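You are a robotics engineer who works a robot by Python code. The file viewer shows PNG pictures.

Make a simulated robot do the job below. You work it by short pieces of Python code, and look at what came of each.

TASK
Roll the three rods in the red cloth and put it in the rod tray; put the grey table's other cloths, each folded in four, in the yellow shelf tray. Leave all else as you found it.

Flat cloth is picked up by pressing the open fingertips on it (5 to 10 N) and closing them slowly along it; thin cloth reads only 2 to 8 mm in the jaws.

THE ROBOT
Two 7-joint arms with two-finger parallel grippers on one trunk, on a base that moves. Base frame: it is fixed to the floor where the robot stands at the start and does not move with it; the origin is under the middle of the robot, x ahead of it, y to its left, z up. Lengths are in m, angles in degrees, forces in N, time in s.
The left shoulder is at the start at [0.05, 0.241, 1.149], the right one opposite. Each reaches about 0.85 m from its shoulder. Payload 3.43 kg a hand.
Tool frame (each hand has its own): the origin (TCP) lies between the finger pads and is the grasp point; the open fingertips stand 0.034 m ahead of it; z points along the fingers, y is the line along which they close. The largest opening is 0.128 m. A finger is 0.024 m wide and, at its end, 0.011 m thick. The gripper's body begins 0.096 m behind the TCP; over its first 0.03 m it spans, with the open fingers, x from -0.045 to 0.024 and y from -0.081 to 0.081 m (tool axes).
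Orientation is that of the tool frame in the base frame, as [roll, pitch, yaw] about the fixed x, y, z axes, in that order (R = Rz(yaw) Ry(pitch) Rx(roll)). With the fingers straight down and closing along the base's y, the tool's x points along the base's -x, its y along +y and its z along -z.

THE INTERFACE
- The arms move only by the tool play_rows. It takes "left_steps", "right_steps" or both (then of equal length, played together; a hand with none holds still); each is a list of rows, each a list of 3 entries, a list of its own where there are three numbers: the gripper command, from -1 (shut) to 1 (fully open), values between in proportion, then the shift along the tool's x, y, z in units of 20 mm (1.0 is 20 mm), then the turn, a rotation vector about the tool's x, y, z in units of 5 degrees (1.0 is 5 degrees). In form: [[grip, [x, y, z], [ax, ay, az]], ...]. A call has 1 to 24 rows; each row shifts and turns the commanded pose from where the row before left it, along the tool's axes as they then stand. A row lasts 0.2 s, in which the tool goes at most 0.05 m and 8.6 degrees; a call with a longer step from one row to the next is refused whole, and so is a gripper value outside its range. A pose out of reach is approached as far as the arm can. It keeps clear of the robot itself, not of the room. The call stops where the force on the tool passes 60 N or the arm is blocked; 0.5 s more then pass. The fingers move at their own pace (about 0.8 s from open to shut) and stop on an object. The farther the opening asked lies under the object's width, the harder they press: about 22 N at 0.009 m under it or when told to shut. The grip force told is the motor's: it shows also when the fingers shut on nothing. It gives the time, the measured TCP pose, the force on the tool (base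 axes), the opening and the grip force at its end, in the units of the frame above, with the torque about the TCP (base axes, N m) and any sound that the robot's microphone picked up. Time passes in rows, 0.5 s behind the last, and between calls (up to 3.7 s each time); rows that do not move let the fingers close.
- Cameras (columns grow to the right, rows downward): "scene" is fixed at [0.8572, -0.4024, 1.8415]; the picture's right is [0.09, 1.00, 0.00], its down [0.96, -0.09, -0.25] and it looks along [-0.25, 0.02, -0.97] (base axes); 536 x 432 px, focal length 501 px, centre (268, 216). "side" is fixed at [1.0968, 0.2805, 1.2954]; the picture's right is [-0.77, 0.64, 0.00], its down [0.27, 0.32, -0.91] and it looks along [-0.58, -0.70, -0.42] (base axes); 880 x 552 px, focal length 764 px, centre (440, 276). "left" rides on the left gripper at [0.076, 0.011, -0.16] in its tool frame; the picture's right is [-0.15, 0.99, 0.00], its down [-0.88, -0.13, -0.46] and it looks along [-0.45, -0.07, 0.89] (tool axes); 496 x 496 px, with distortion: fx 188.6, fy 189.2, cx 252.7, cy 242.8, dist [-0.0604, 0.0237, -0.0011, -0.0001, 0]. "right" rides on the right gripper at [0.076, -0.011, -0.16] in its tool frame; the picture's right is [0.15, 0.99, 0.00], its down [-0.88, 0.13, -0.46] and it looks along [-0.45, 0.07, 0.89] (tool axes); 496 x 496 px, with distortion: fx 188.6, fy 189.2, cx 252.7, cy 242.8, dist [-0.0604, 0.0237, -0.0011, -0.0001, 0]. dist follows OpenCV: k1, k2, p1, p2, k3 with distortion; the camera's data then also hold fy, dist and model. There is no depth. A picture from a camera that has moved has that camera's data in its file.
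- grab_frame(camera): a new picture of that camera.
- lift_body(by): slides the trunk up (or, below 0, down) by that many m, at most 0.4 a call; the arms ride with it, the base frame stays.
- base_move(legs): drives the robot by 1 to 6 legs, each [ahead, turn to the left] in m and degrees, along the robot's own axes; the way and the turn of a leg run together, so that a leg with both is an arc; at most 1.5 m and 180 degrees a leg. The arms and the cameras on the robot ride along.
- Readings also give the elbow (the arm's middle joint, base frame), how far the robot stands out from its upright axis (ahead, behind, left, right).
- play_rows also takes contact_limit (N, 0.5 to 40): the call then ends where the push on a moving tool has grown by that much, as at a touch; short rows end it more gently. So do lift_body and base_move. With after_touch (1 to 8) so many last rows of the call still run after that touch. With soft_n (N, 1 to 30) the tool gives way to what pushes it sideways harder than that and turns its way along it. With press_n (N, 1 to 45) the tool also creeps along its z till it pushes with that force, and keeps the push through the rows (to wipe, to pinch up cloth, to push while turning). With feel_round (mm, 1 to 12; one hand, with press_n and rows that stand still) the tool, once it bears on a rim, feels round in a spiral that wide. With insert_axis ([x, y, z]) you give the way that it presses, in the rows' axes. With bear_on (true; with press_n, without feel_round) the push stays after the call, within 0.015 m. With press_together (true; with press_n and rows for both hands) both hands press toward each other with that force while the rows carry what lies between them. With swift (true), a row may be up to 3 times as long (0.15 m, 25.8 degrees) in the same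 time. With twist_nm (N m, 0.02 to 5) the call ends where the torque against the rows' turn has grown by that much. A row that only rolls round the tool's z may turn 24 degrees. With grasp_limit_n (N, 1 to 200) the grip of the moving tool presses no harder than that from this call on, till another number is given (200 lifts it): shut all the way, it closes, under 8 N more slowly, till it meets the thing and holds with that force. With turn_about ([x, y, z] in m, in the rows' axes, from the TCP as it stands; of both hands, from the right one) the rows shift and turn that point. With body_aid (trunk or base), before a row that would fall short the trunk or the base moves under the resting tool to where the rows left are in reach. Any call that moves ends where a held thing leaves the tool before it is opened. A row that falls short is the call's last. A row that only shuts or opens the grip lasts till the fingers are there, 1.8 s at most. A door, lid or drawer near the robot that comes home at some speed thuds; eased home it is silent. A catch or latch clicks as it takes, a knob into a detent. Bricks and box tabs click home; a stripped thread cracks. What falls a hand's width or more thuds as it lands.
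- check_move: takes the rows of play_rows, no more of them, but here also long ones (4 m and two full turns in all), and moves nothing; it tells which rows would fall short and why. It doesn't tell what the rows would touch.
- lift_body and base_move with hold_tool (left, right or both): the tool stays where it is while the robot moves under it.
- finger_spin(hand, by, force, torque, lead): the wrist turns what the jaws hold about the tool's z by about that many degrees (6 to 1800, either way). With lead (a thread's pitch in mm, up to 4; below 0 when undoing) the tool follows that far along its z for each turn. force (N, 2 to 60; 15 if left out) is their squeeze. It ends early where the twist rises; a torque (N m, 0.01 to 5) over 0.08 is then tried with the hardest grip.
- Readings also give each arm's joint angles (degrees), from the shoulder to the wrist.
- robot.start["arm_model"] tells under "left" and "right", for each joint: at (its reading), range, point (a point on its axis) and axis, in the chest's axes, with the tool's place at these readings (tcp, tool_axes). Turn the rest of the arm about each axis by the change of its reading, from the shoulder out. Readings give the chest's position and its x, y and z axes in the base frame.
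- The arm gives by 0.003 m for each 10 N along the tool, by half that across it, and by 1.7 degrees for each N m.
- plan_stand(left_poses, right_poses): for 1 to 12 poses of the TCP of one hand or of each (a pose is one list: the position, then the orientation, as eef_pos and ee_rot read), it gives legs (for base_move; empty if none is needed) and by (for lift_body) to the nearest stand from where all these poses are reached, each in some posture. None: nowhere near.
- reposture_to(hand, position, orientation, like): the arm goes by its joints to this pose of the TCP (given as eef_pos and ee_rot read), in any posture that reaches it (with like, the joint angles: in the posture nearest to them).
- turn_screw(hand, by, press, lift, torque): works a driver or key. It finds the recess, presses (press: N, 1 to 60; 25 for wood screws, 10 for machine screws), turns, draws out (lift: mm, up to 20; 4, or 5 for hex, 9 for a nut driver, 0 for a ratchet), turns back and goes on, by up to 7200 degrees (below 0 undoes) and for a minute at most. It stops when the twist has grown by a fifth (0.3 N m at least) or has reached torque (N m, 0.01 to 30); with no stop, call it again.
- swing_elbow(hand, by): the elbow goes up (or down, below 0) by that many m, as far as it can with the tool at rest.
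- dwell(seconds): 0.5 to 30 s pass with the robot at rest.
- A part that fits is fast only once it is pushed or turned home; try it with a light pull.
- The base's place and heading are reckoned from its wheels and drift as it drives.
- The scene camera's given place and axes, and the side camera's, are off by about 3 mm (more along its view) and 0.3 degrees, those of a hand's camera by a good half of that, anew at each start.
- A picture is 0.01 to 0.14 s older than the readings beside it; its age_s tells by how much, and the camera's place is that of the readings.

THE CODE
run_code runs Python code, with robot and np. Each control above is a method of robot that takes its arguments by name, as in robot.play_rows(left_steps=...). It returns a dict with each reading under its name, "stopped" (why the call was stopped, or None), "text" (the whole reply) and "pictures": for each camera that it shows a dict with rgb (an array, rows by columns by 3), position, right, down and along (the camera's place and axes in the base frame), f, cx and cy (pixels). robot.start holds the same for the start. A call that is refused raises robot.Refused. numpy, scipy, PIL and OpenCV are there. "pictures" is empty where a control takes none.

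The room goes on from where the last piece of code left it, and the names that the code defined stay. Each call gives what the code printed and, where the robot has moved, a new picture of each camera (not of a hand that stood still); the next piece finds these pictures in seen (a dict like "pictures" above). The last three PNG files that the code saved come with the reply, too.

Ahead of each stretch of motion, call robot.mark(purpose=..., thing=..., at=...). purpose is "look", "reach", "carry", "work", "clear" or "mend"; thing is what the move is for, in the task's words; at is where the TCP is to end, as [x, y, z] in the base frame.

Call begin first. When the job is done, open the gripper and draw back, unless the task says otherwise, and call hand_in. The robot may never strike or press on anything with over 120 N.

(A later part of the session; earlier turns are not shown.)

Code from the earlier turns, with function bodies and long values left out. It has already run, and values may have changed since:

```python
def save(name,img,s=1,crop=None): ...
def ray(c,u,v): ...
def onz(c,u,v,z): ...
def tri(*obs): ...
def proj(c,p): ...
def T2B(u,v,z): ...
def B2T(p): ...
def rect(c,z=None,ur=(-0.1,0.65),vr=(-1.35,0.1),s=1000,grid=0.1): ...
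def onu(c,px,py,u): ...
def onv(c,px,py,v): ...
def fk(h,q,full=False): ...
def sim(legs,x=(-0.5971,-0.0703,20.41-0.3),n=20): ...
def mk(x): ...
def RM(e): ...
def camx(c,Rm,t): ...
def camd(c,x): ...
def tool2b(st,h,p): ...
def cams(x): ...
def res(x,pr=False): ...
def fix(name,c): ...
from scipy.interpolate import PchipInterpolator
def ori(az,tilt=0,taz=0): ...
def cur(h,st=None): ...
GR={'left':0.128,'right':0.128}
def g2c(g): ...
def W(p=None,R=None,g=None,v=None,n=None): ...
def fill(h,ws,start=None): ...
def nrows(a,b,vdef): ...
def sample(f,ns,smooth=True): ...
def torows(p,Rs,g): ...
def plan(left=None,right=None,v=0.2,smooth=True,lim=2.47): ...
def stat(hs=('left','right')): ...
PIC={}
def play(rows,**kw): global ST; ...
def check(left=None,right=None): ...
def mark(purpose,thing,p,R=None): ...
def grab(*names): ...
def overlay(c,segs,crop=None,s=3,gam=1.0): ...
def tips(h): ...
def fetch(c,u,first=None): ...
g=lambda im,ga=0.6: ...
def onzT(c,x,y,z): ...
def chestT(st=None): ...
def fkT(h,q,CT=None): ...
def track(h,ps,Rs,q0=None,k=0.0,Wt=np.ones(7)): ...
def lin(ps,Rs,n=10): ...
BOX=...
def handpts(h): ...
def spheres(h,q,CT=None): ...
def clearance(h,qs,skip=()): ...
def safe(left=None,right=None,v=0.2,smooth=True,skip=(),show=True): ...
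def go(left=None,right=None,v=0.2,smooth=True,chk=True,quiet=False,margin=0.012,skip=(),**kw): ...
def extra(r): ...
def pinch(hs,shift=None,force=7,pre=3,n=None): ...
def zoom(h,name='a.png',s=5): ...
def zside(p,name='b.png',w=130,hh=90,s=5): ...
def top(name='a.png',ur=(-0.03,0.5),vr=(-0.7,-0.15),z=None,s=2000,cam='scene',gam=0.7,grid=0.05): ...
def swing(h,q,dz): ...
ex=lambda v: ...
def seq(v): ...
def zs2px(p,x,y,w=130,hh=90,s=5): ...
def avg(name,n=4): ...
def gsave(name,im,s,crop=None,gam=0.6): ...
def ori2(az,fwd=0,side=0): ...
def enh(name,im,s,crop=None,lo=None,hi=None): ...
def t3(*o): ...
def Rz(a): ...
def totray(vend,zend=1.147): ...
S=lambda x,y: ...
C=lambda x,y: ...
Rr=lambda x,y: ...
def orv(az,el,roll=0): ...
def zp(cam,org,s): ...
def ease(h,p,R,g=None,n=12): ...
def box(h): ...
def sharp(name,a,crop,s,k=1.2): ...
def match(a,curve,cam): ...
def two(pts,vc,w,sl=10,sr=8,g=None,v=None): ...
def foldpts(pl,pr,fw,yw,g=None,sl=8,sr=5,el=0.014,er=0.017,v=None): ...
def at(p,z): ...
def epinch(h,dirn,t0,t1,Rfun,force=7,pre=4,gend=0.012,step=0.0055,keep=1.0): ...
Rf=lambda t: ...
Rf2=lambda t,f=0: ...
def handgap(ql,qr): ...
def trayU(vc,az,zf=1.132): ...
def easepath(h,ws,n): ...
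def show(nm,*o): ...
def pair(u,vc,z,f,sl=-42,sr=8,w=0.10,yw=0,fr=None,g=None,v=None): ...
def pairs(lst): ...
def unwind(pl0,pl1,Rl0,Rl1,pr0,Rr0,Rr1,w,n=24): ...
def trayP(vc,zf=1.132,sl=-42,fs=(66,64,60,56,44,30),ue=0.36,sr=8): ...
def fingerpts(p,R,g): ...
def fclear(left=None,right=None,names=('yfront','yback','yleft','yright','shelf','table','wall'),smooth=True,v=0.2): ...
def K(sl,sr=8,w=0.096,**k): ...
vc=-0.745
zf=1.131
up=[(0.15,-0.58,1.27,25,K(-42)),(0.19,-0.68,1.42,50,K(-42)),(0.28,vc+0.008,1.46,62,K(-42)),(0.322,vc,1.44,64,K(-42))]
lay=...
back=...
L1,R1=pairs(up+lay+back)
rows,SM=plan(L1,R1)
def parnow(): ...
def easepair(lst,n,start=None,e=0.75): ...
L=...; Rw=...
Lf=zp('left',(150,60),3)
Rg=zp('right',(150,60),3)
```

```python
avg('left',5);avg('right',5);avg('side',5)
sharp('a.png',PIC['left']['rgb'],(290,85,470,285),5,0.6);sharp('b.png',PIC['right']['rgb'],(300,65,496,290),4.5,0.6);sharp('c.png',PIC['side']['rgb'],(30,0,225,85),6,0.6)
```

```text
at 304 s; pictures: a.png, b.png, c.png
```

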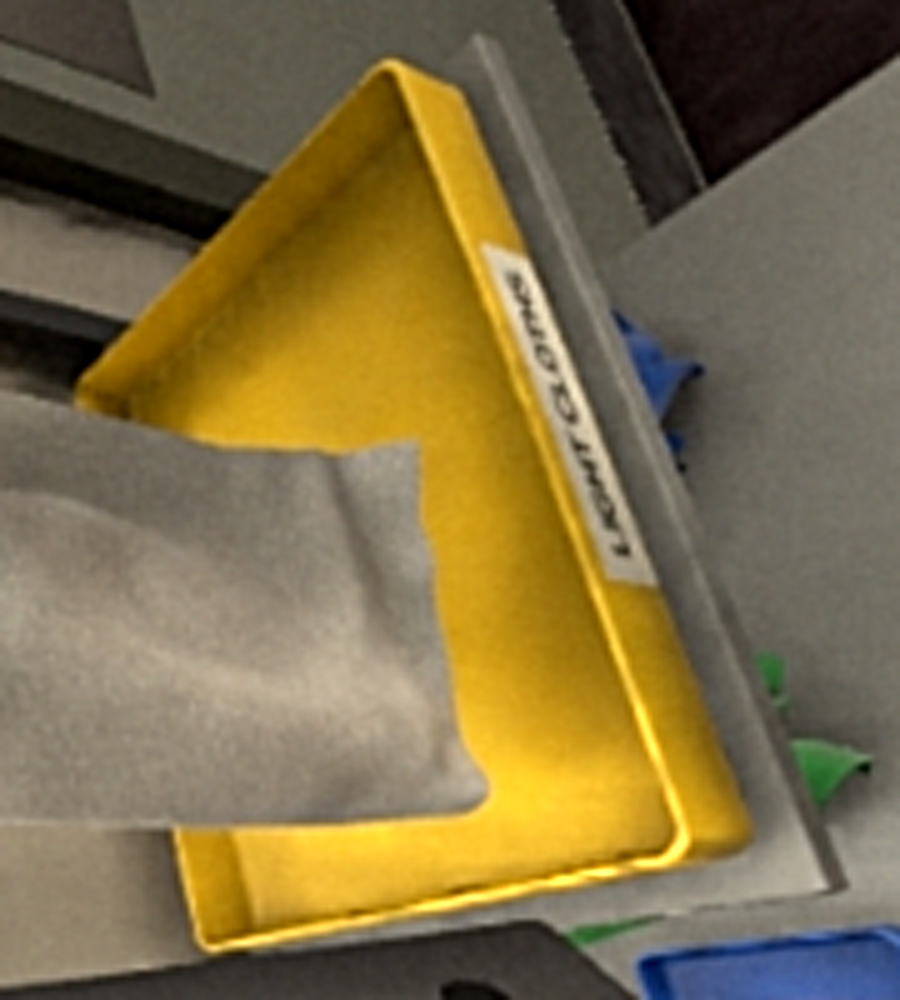

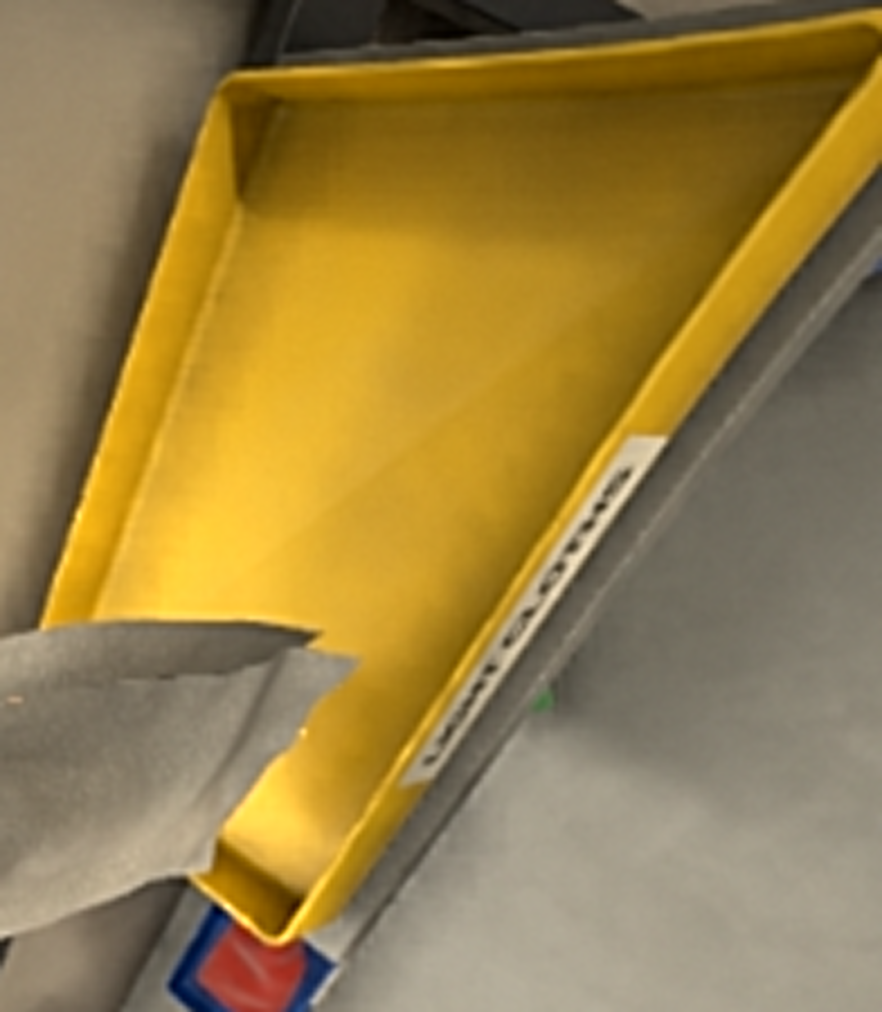

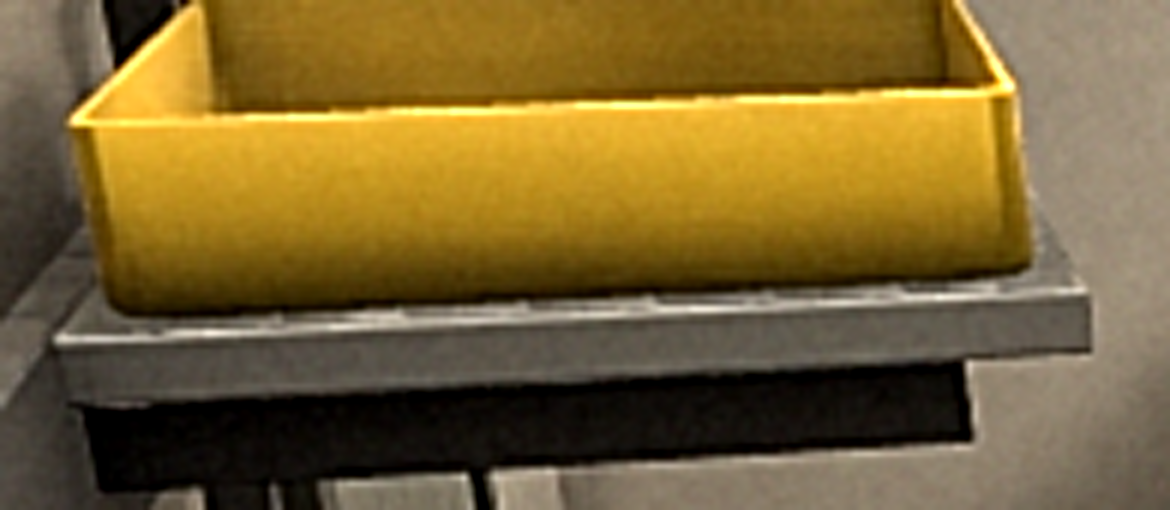

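```python
Lf=zp('left',(290,85),5);Rg=zp('right',(300,65),4.5);Sd=zp('side',(30,0),6)
print('shelf top FL',t3(Lf(828,888),Sd(1090,290)),'bottom',t3(Lf(846,885),Sd(1091,351)))
print('rim FL',t3(Lf(684,858),Sd(1008,94)),t3(Rg(280,943),Sd(1008,94)),t3(Lf(684,858),Rg(280,943)))
print('base FL',t3(Lf(748,840),Sd(1027,266)))
print('rim BL',t3(Lf(205,950),Sd(72,124)))
print('floor BR',t3(Lf(135,412),Rg(282,100)))
print('label',t3(Lf(483,243),Rg(628,436)),t3(Lf(610,578),Rg(402,785)))
```

```text
shelf top FL (array([ 0.2714, -0.6325,  1.1269]), np.float64(0.0004)) bottom (array([ 0.2726, -0.6329,  1.1122]), np.float64(0.0001))
rim FL (array([ 0.2845, -0.6467,  1.1719]), np.float64(0.0008)) (array([ 0.284 , -0.6505,  1.1713]), np.float64(0.0004)) (array([ 0.2868, -0.6471,  1.1668]), np.float64(0.0007))
base FL (array([ 0.2844, -0.6511,  1.1307]), np.float64(0.0001))
rim BL (array([ 0.4896, -0.6466,  1.1715]), np.float64(0.0013))
floor BR (array([ 0.5013, -0.9774,  1.1159]), np.float64(0.0004))
label (array([ 0.2818, -0.8806,  1.164 ]), np.float64(0.0003)) (array([ 0.2819, -0.7421,  1.1619]), np.float64(0.0005))
at 304 s; pictures: none, as the robot has not moved
```

```python
for k_ in ('yfront','yback','yleft','yright'):
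    lo,hi=BOX[k_];BOX[k_]=(lo,(hi[0],hi[1],1.172))
lay=[(0.322,vc,1.425,62,K(-42)),(0.325,vc,1.392,62,K(-42)),(0.337,vc,1.371,61,K(-42)),(0.38,vc,1.343,58,K(-40)),(0.42,vc,1.296,55,K(-38)),(0.445,vc,1.256,52,K(-36))]
L,Rw=easepair(lay,18,e=0.6);safe(L,Rw,smooth=False)
go(L,Rw,smooth=False)
grab('left','right','side');avg('left',3);avg('right',3)
gsave('a.png',PIC['left']['rgb'],3.5,(170,80,470,340),0.7);gsave('c.png',PIC['right']['rgb'],3.5,(170,80,470,340),0.7)
```

```text
left 18 rows; end q [ 122.  -11. -101.   39.  -66.   45.  -56.] elbow [ 0.07 -0.33  1.31] {}
right 18 rows; end q [119.  49. -83.  77.  84. -73. -62.] elbow [ 0.01 -0.96  1.26] {}
left tip [ 0.4465 -0.6962  1.2571] z [ 0.64 -0.59 -0.49] x [-0.47 -0.81  0.36] gap 0.0025 gf 5.2 F [-1.7 -0.3  1.1] q [122.6, -10.7, -102.9, 38.4, -62.9, 43.7, -56.7] elb [ 0.07 -0.33  1.31]
right tip [ 0.4456 -0.7922  1.2563] z [ 0.78  0.14 -0.61] x [ 0.11 -0.99 -0.09] gap 0.0022 gf 22.3 F [-0.1  1.7  1.6] q [124.5, 49.1, -91.9, 77.1, 88.9, -69.1, -62.5] elb [ 0.01 -0.96  1.27]
at 308 s; pictures: scene, right, left, side, a.png, c.png
```

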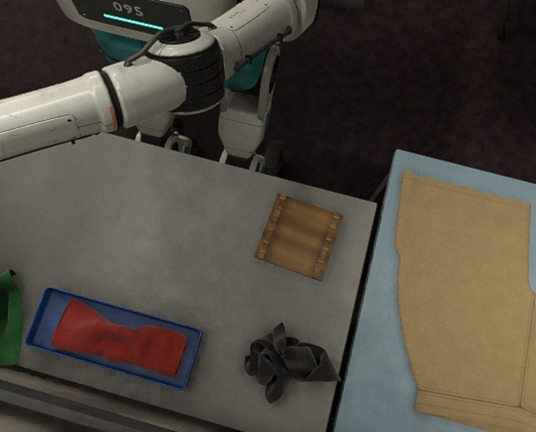

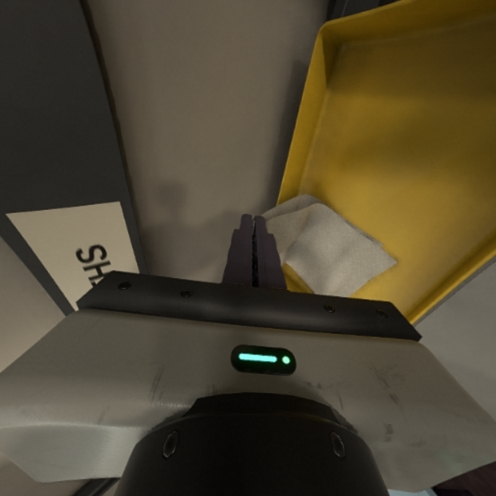

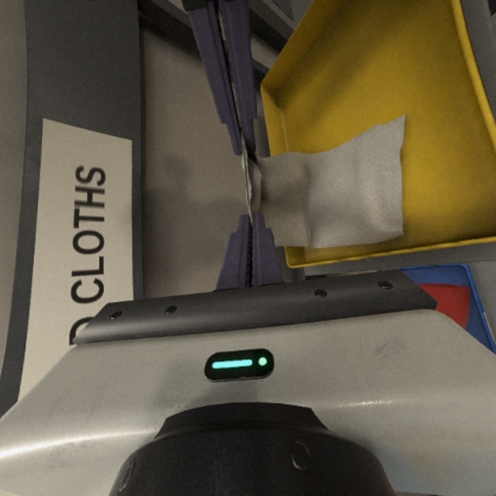

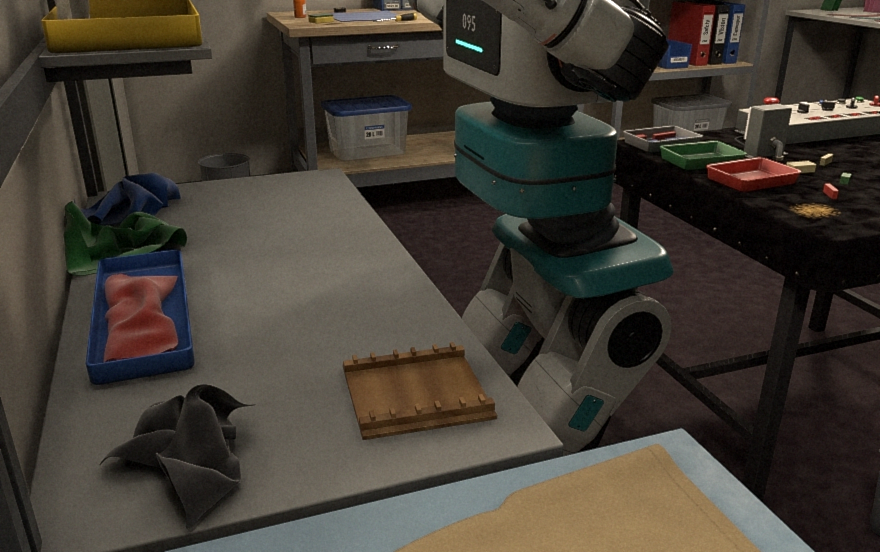

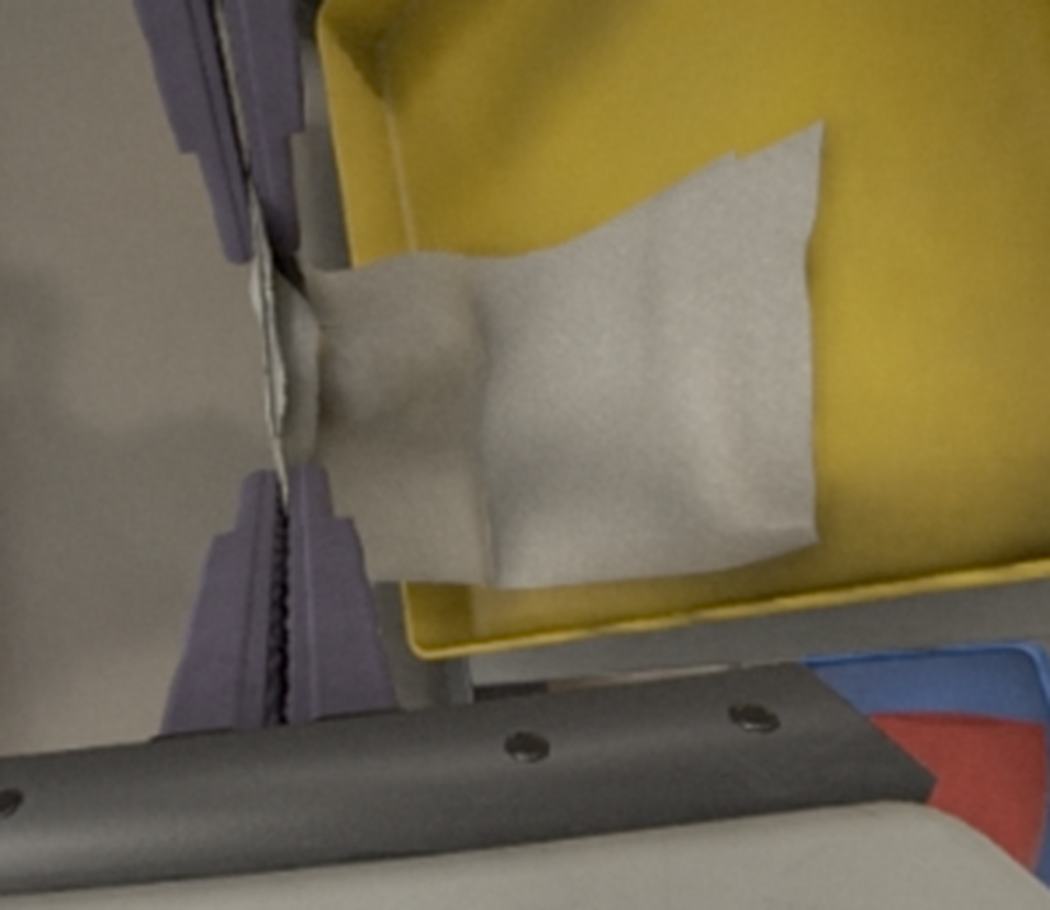

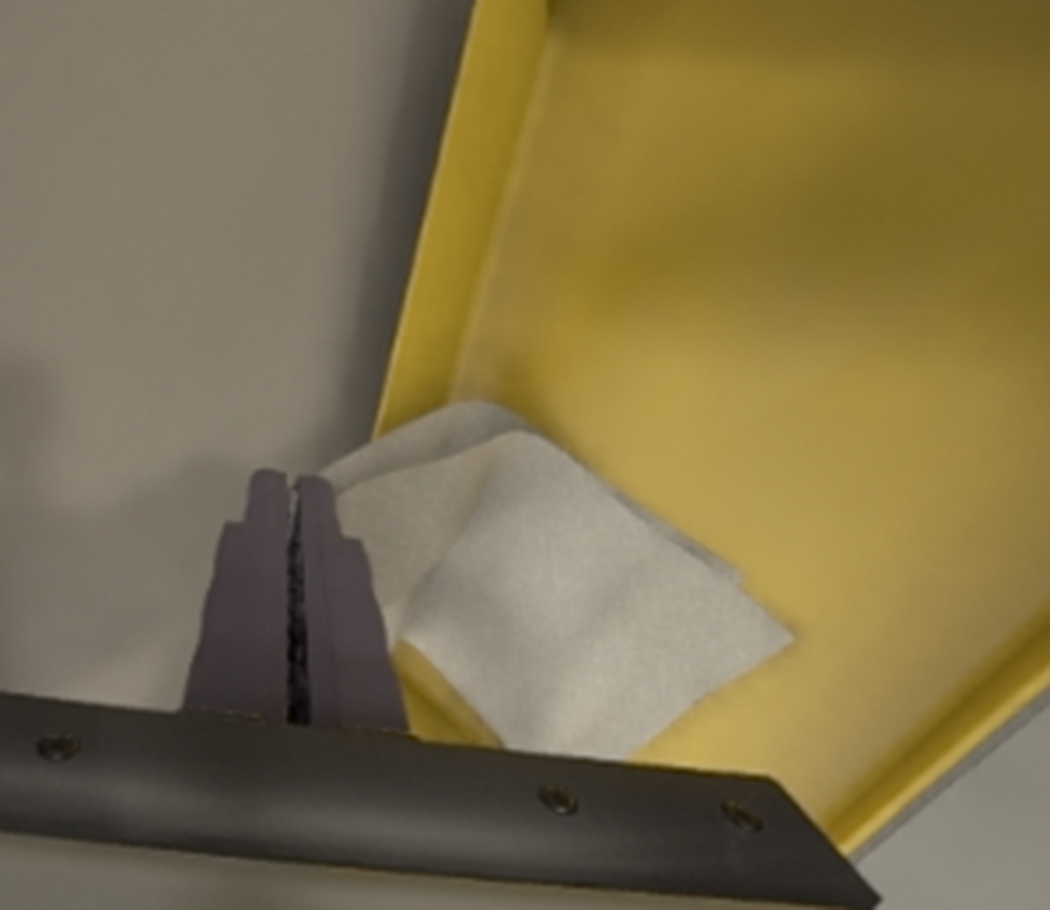

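```python
import inspect
for c in ['left','right','scene','side']: avg(c,3)
zl=zp('left',(170,80),3.5);zr=zp('right',(170,80),3.5)
for nm,o in [('openL',zl(822,122)),('openR',zr(795,638)),('underL',zl(735,152)),('underR',zr(742,578)),('spineL',zl(817,540))]:
    print(nm,B2T(onz(PIC[o[0]],o[1],o[2],1.134)).round(3))
stat()
im=np.hstack([PIC['left']['rgb'],PIC['right']['rgb']]);gsave('a.png',im,1.6,None,0.8)
gsave('b.png',PIC['scene']['rgb'],2,None,0.8)
gsave('c.png',PIC['side']['rgb'],1.3,None,0.8)
```

```text
openL [ 0.326 -0.784  1.134]
openR [ 0.326 -0.784  1.134]
underL [ 0.348 -0.792  1.134]
underR [ 0.348 -0.793  1.134]
spineL [ 0.352 -0.665  1.134]
left tip [ 0.4465 -0.6962  1.2571] z [ 0.64 -0.59 -0.49] x [-0.47 -0.81  0.36] gap 0.0025 gf 5.2 F [-1.7 -0.3  1.1] q [122.6, -10.7, -102.9, 38.4, -62.9, 43.7, -56.7] elb [ 0.07 -0.33  1.31]
right tip [ 0.4456 -0.7922  1.2563] z [ 0.78  0.14 -0.61] x [ 0.11 -0.99 -0.09] gap 0.0022 gf 22.3 F [-0.1  1.7  1.6] q [124.5, 49.1, -91.9, 77.1, 88.9, -69.1, -62.5] elb [ 0.01 -0.96  1.27]
at 308 s; pictures: a.png, b.png, c.png
```

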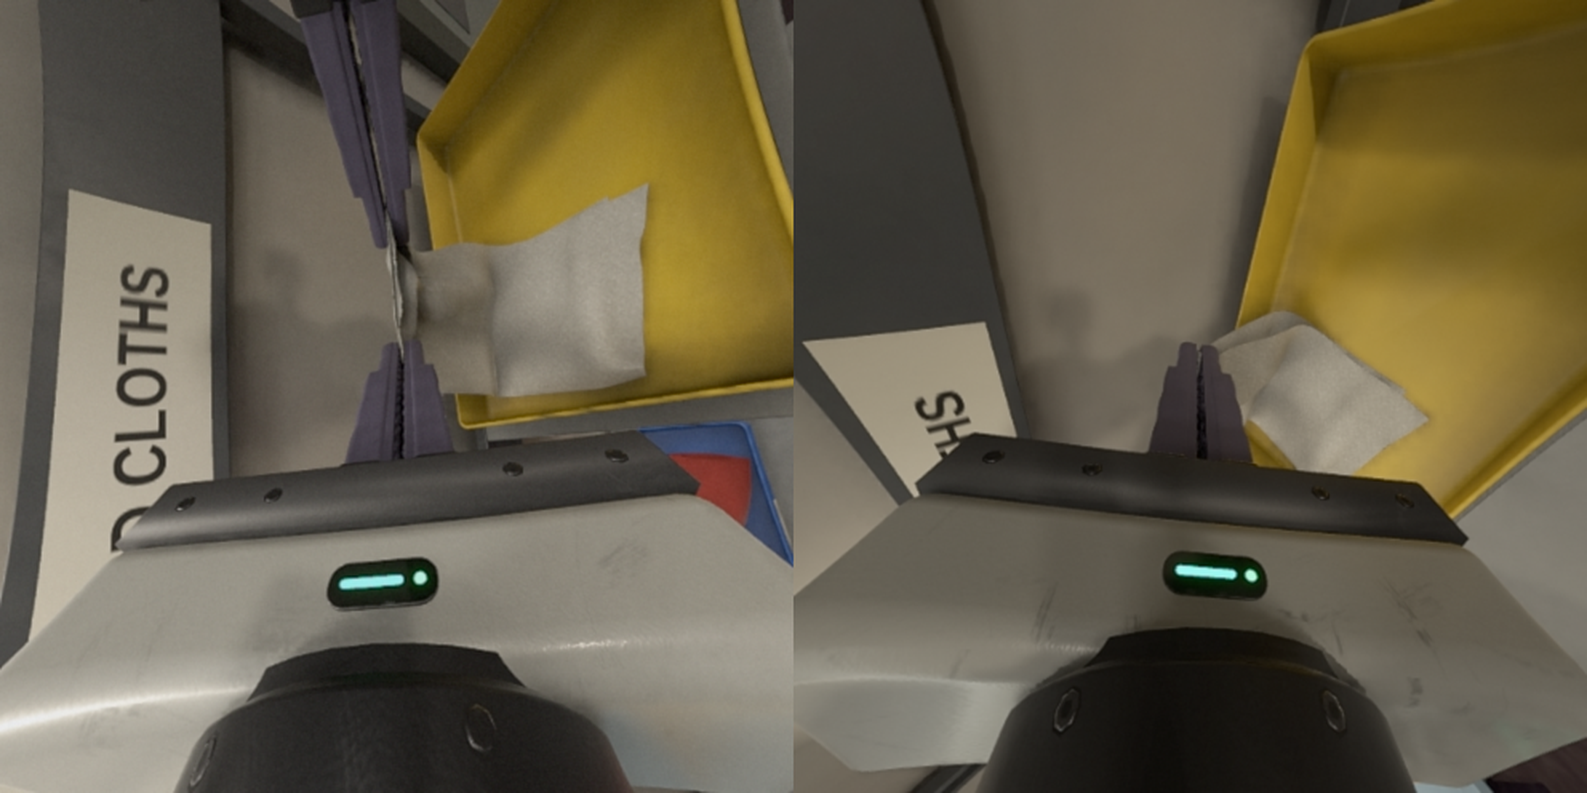

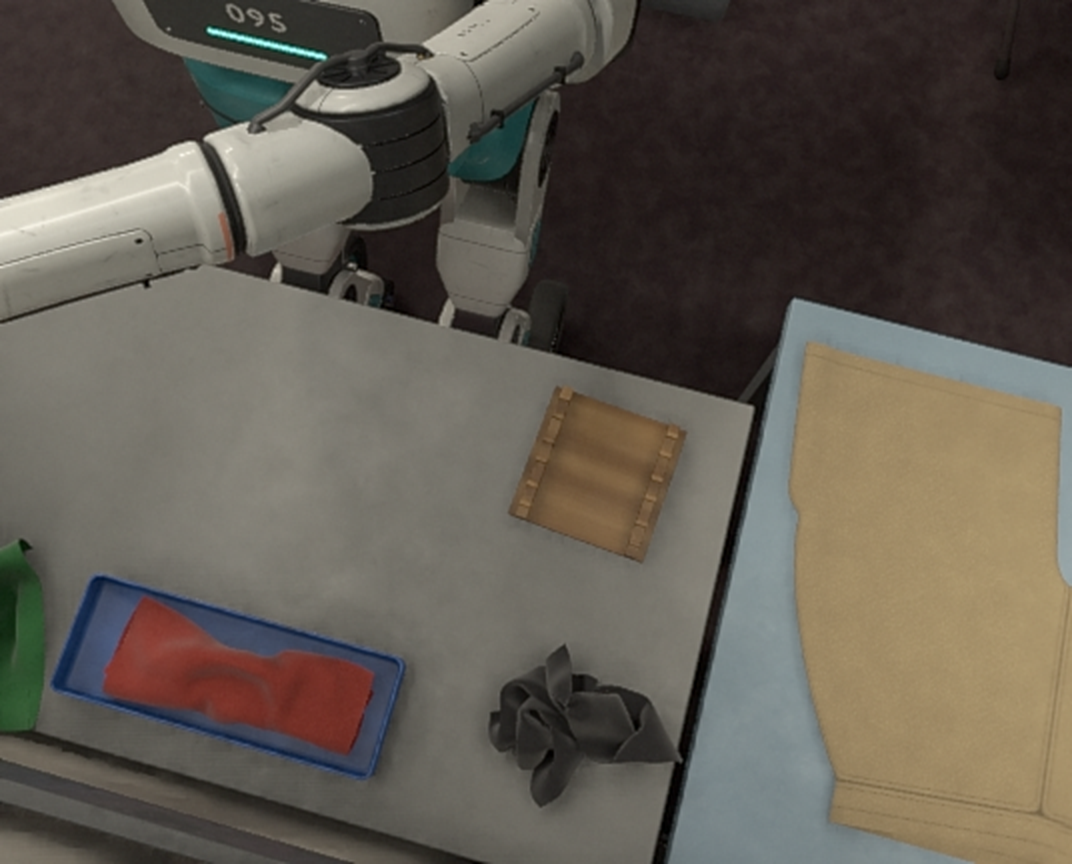

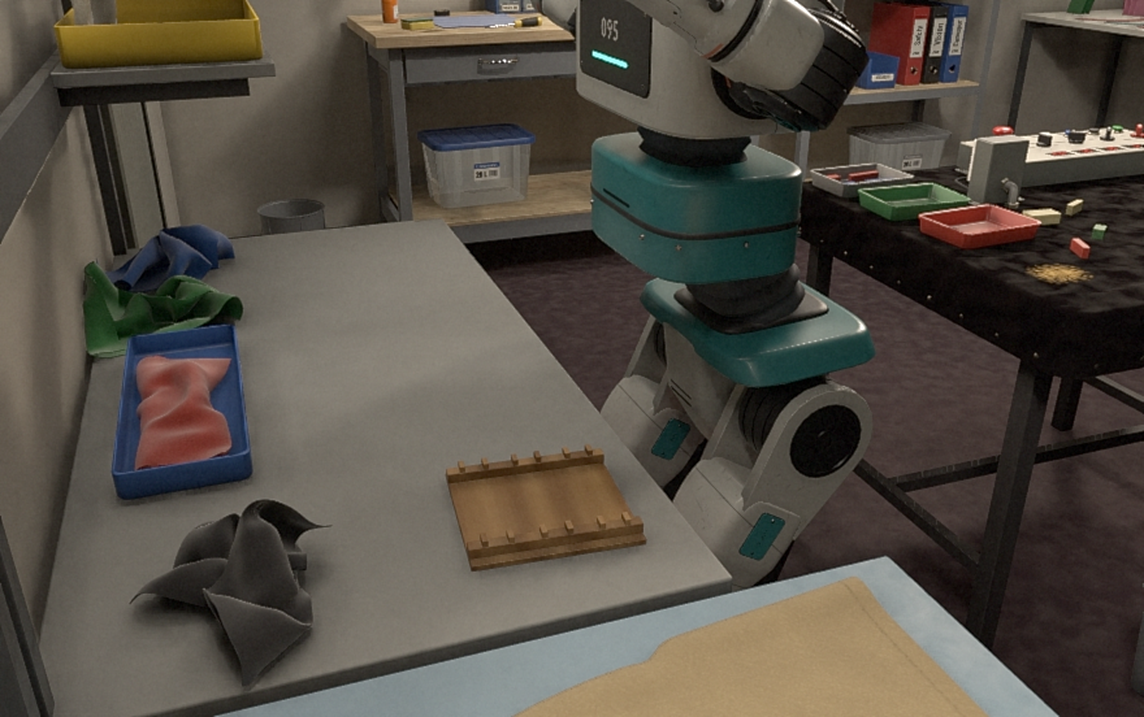

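```python
print(BOX)
back=[(0.42,-0.742,zf+0.098,46,K(-32,10,yw=-2)),(0.392,-0.739,zf+0.068,40,K(-27,13,yw=-5)),(0.377,-0.737,zf+0.04,35,K(-23,15,yw=-7)),(0.373,-0.736,zf+0.022,32,K(-22,16,yw=-7))]
L,Rw=easepair(back,12)
safe(L,Rw,smooth=False);fclear(L,Rw,smooth=False)
```

```text
{'shelf': ((0.271, -1.06, 1.11), (0.52, -0.632, 1.127)), 'bracket': ((0.3, -0.68, 1.088), (0.52, -0.64, 1.112)), 'bracket2': ((0.3, -1.06, 1.088), (0.52, -0.95, 1.112)), 'rail': ((0.5, -1.1, 1.05), (0.55, 0.1, 1.13)), 'wall': ((0.522, -2, 0), (0.7, 1, 2.5)), 'post': ((0.49, -1.07, 0.79), (0.53, -1.03, 1.6)), 'postL': ((0.49, -0.03, 0.79), (0.53, 0.08, 1.6)), 'table': ((0, -1.06, 0.76), (0.52, 0, 0.7975)), 'yfront': ((0.281, -0.977, 1.125), (0.287, -0.645, 1.172)), 'yback': ((0.483, -0.977, 1.125), (0.49, -0.645, 1.172)), 'yleft': ((0.281, -0.651, 1.125), (0.497, -0.645, 1.172)), 'yright': ((0.281, -0.977, 1.125), (0.49, -0.969, 1.172)), 'rail2': ((0.495, -1.1, 1.33), (0.55, 0.1, 1.48))}
left 12 rows; end q [ 122.  -14. -104.   41.  -60.   62.  -49.] elbow [ 0.07 -0.35  1.3 ] {'yfront': (0.053, 11, 'hand'), 'yleft': (0.053, 11, 'hand')}
right 12 rows; end q [117.  56. -87.  87.  97. -81. -53.] elbow [-0.01 -0.98  1.24] {'yfront': (0.056, 11, 'hand')}
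fingers {'left': {'yleft': (0.0065, 12), 'shelf': (0.0164, 12)}, 'right': {'shelf': (0.0174, 12)}}
at 308 s; pictures: none, as the robot has not moved
```

```python
back=[(0.42,-0.743,zf+0.098,46,K(-32,10,yw=-2)),(0.392,-0.741,zf+0.068,40,K(-26,13,yw=-5)),(0.377,-0.739,zf+0.04,35,K(-21,15,yw=-7)),(0.373,-0.738,zf+0.022,32,K(-20,16,yw=-7))]
L,Rw=easepair(back,12)
mark('work','white cloth',L[-1]['p'],L[-1]['R'])
go(L,Rw,smooth=False)
for c in ['left','right']: avg(c,3)
im=np.hstack([PIC['left']['rgb'],PIC['right']['rgb']]);gsave('a.png',im,1.8,None,0.8)
```

```text
left tip [ 0.379  -0.6911  1.1524] z [ 0.45 -0.4  -0.8 ] x [-0.29 -0.91  0.29] gap 0.0025 gf 5.6 F [-1.8 -1.2  2.3] q [113.5, -16.2, -82.2, 37.4, -86.1, 72.3, -46.2] elb [ 0.08 -0.36  1.27]
right tip [ 0.367  -0.7852  1.1524] z [ 0.54  0.21 -0.81] x [ 0.03 -0.97 -0.23] gap 0.0022 gf 22.2 F [ 0.2  1.9 -0.7] q [122.6, 56.4, -94.9, 87.8, 99.7, -78.1, -53.5] elb [-0.02 -0.98  1.25]
at 312 s; pictures: scene, right, left, side, a.png
```

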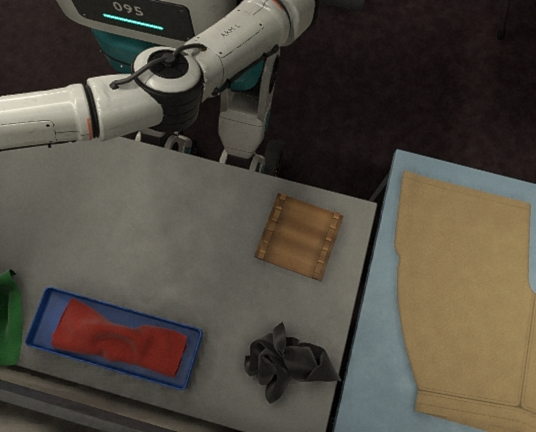

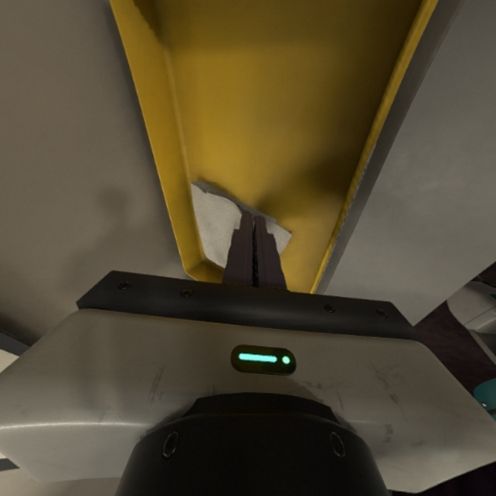

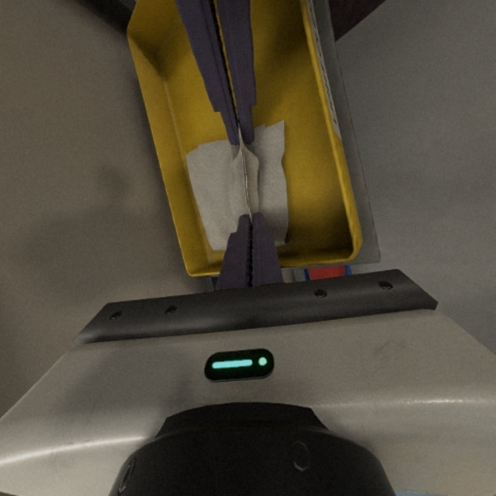

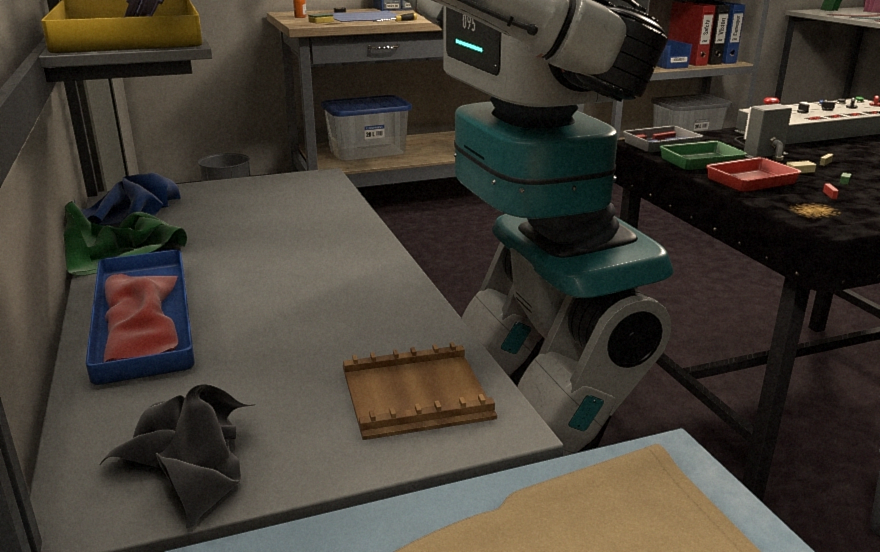

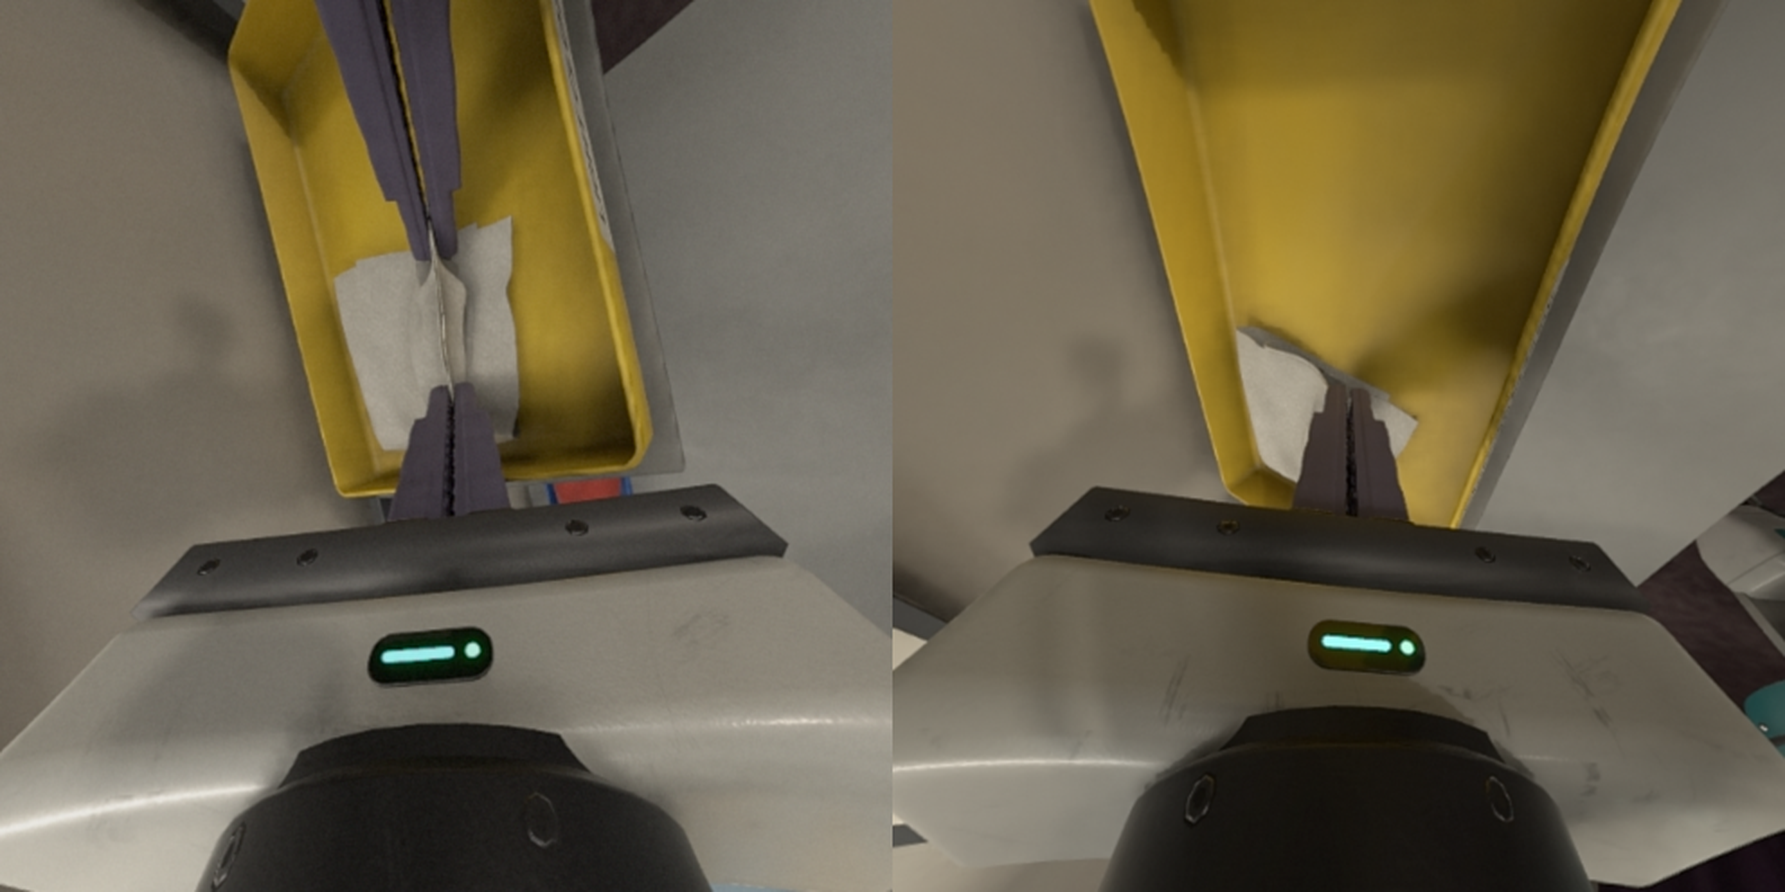

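```python
rel=[(0.371,-0.738,zf+0.019,30,K(-20,16,yw=-7,g=0.02)),(0.352,-0.737,zf+0.017,23,K(-19,16,yw=-6,g=0.02)),(0.334,-0.737,zf+0.018,18,K(-19,16,yw=-5,g=0.02)),(0.326,-0.737,zf+0.045,21,K(-20,15,yw=-3,g=0.02)),(0.315,-0.735,zf+0.085,28,K(-22,13,w=0.11,yw=0,g=0.02))]
L,Rw=pairs(rel)
for i,n in enumerate([3,3,3,2,3]): L[i]['n']=Rw[i]['n']=n
safe(L,Rw);fclear(L,Rw);check(L,Rw)
rows,SM=plan(L,Rw);print(handgap(track('left',*SM['left'][:2],k=0.006),track('right',*SM['right'][:2],k=0.006)))
```

```text
left 14 rows; end q [123. -12. -80.  46. -81.  80. -32.] elbow [ 0.07 -0.34  1.31] {'yfront': (0.05, 0, 'hand'), 'yleft': (0.05, 0, 'hand')}
right 14 rows; end q [125.  54. -84.  82. 104. -96. -59.] elbow [-0.01 -0.98  1.27] {'yfront': (0.056, 1, 'hand')}
fingers {'left': {'yleft': (0.006, 3), 'shelf': (0.0088, 5), 'yfront': (0.0139, 10)}, 'right': {'shelf': (0.0094, 5), 'yfront': (0.0049, 9)}}
left hand would fall short: row 2, 3 (row 2: the arm would meet the robot's body; short by 0.017 m and 7.0 degrees; another posture of the arm reaches the last pose; with body_aid the robot looks for a place from which the rows are in reach)
[0.071 0.071 0.072 0.072 0.071 0.07  0.088 0.097 0.103 0.102 0.08  0.069 0.071 0.077 0.084]
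at 312 s; pictures: scene, side
```

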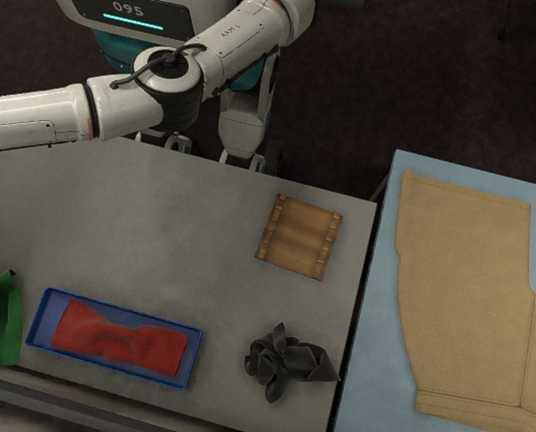

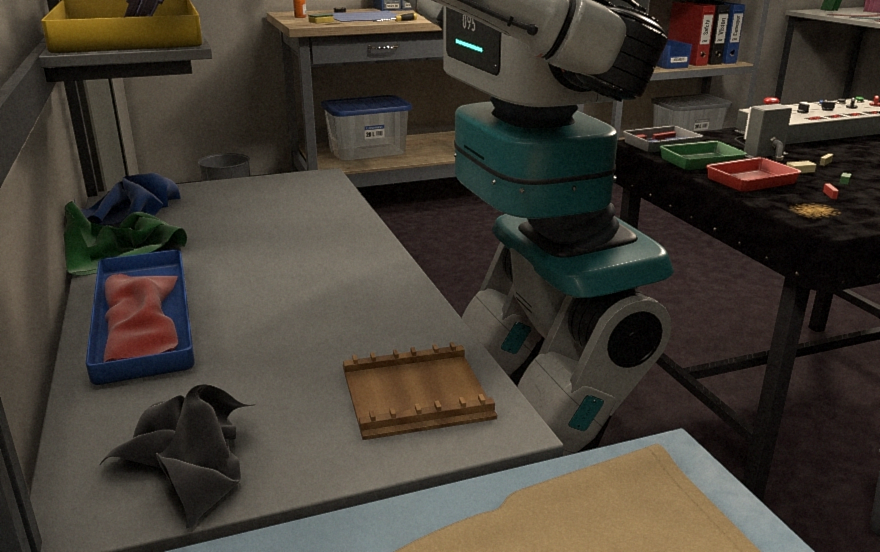

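```python
def mk(fl,sl,w):
    rel=[(0.371,-0.738,zf+0.019,31,K(-21,16,yw=-7,g=0.02,fr=30)),(0.354,-0.738,zf+0.017,(31+fl)/2,K((sl-21)/2,16,w=(w+0.096)/2,yw=-6,g=0.02,fr=23)),(0.337,-0.738,zf+0.018,fl,K(sl,16,w=w,yw=-6,g=0.02,fr=17)),(0.33,-0.738,zf+0.045,fl+2,K(sl-1,15,w=w,yw=-3,g=0.02,fr=21)),(0.32,-0.733,zf+0.085,fl+6,K(sl-3,13,w=0.11,yw=0,g=0.02,fr=28))]
    L,Rw=pairs(rel)
    for i,n in enumerate([3,3,3,2,3]): L[i]['n']=Rw[i]['n']=n
    return L,Rw
for fl,sl,w in [(27,-24,0.09),(25,-27,0.088),(30,-22,0.092)]:
    L,Rw=mk(fl,sl,w);print(fl,sl,w);fclear(L,Rw)
    rows,SM=plan(L,Rw);print(robot.check_move(left_steps=rows['left'],right_steps=rows['right'])['text'][:200])
```

```text
27 -24 0.09
fingers {'left': {'yleft': (0.0049, 5), 'shelf': (0.0068, 6), 'yfront': (0.0116, 10)}, 'right': {'shelf': (0.0094, 5), 'yfront': (0.0075, 9)}}
every row is in reach
25 -27 0.088
fingers {'left': {'yleft': (0.0046, 5), 'shelf': (0.0068, 6), 'yfront': (0.013, 10)}, 'right': {'shelf': (0.0094, 5), 'yfront': (0.0076, 9)}}
every row is in reach
30 -22 0.092
fingers {'left': {'yleft': (0.0047, 5), 'shelf': (0.0066, 6), 'yfront': (0.0095, 10)}, 'right': {'shelf': (0.0094, 5), 'yfront': (0.0074, 9)}}
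every row is in reach
at 312 s; pictures: scene, side
```

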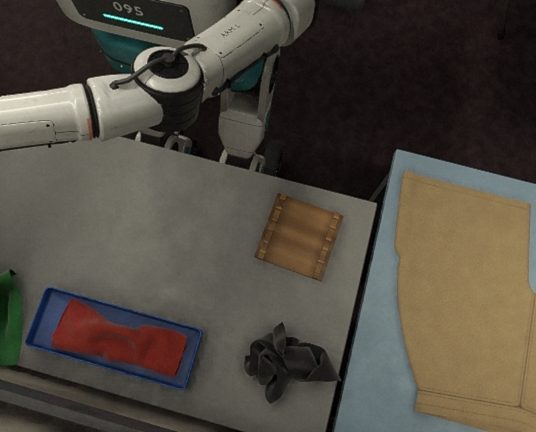

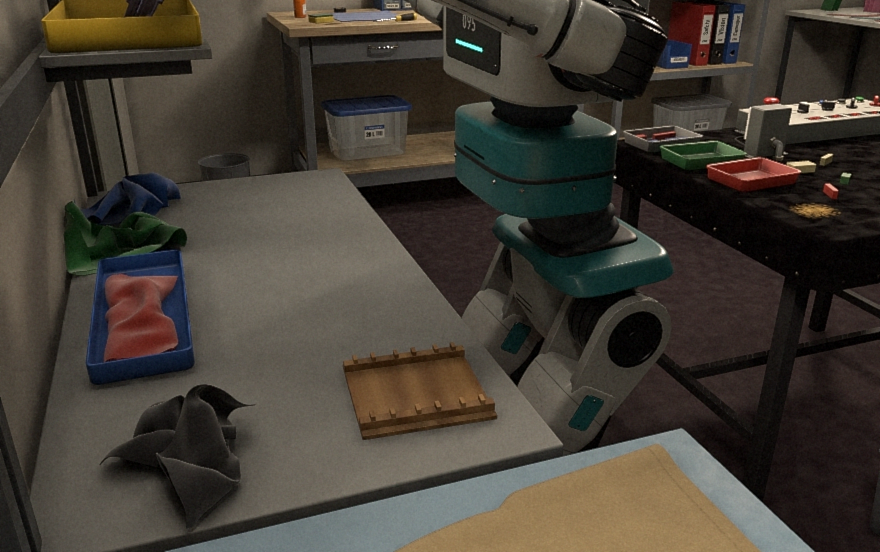

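```python
L,Rw=mk(27,-24,0.088)
for i in range(3): L[i]['p'][2]+=0.0035;Rw[i]['p'][2]+=0.0025;L[i]['p'][1]-=0.001
fclear(L,Rw)
mark('clear','white cloth',L[-1]['p'],L[-1]['R'])
go(L,Rw)
for c in ['left','right']: avg(c,3)
im=np.hstack([PIC['left']['rgb'],PIC['right']['rgb']]);gsave('a.png',im,1.8,None,0.8)
```

```text
fingers {'left': {'yleft': (0.0071, 3), 'shelf': (0.0103, 6), 'yfront': (0.0127, 10)}, 'right': {'shelf': (0.012, 5), 'yfront': (0.0087, 9)}}
left tip [ 0.3193 -0.6779  1.216 ] z [ 0.49 -0.45 -0.75] x [-0.25 -0.89  0.38] gap 0.0196 gf 0.1 F [ 0.  -1.5  1.5] q [119.5, -4.7, -79.3, 60.7, -86.4, 73.2, -27.5] elb [ 0.08 -0.3   1.31]
right tip [ 0.3203 -0.7889  1.2165] z [ 0.46  0.22 -0.86] x [ 0.1  -0.97 -0.2 ] gap 0.0202 gf 0.2 F [-0.8 -0.5 -0.6] q [129.3, 53.1, -91.1, 80.5, 106.5, -92.9, -60.3] elb [-0.02 -0.97  1.28]
at 315 s; pictures: scene, right, left, side, a.png
```

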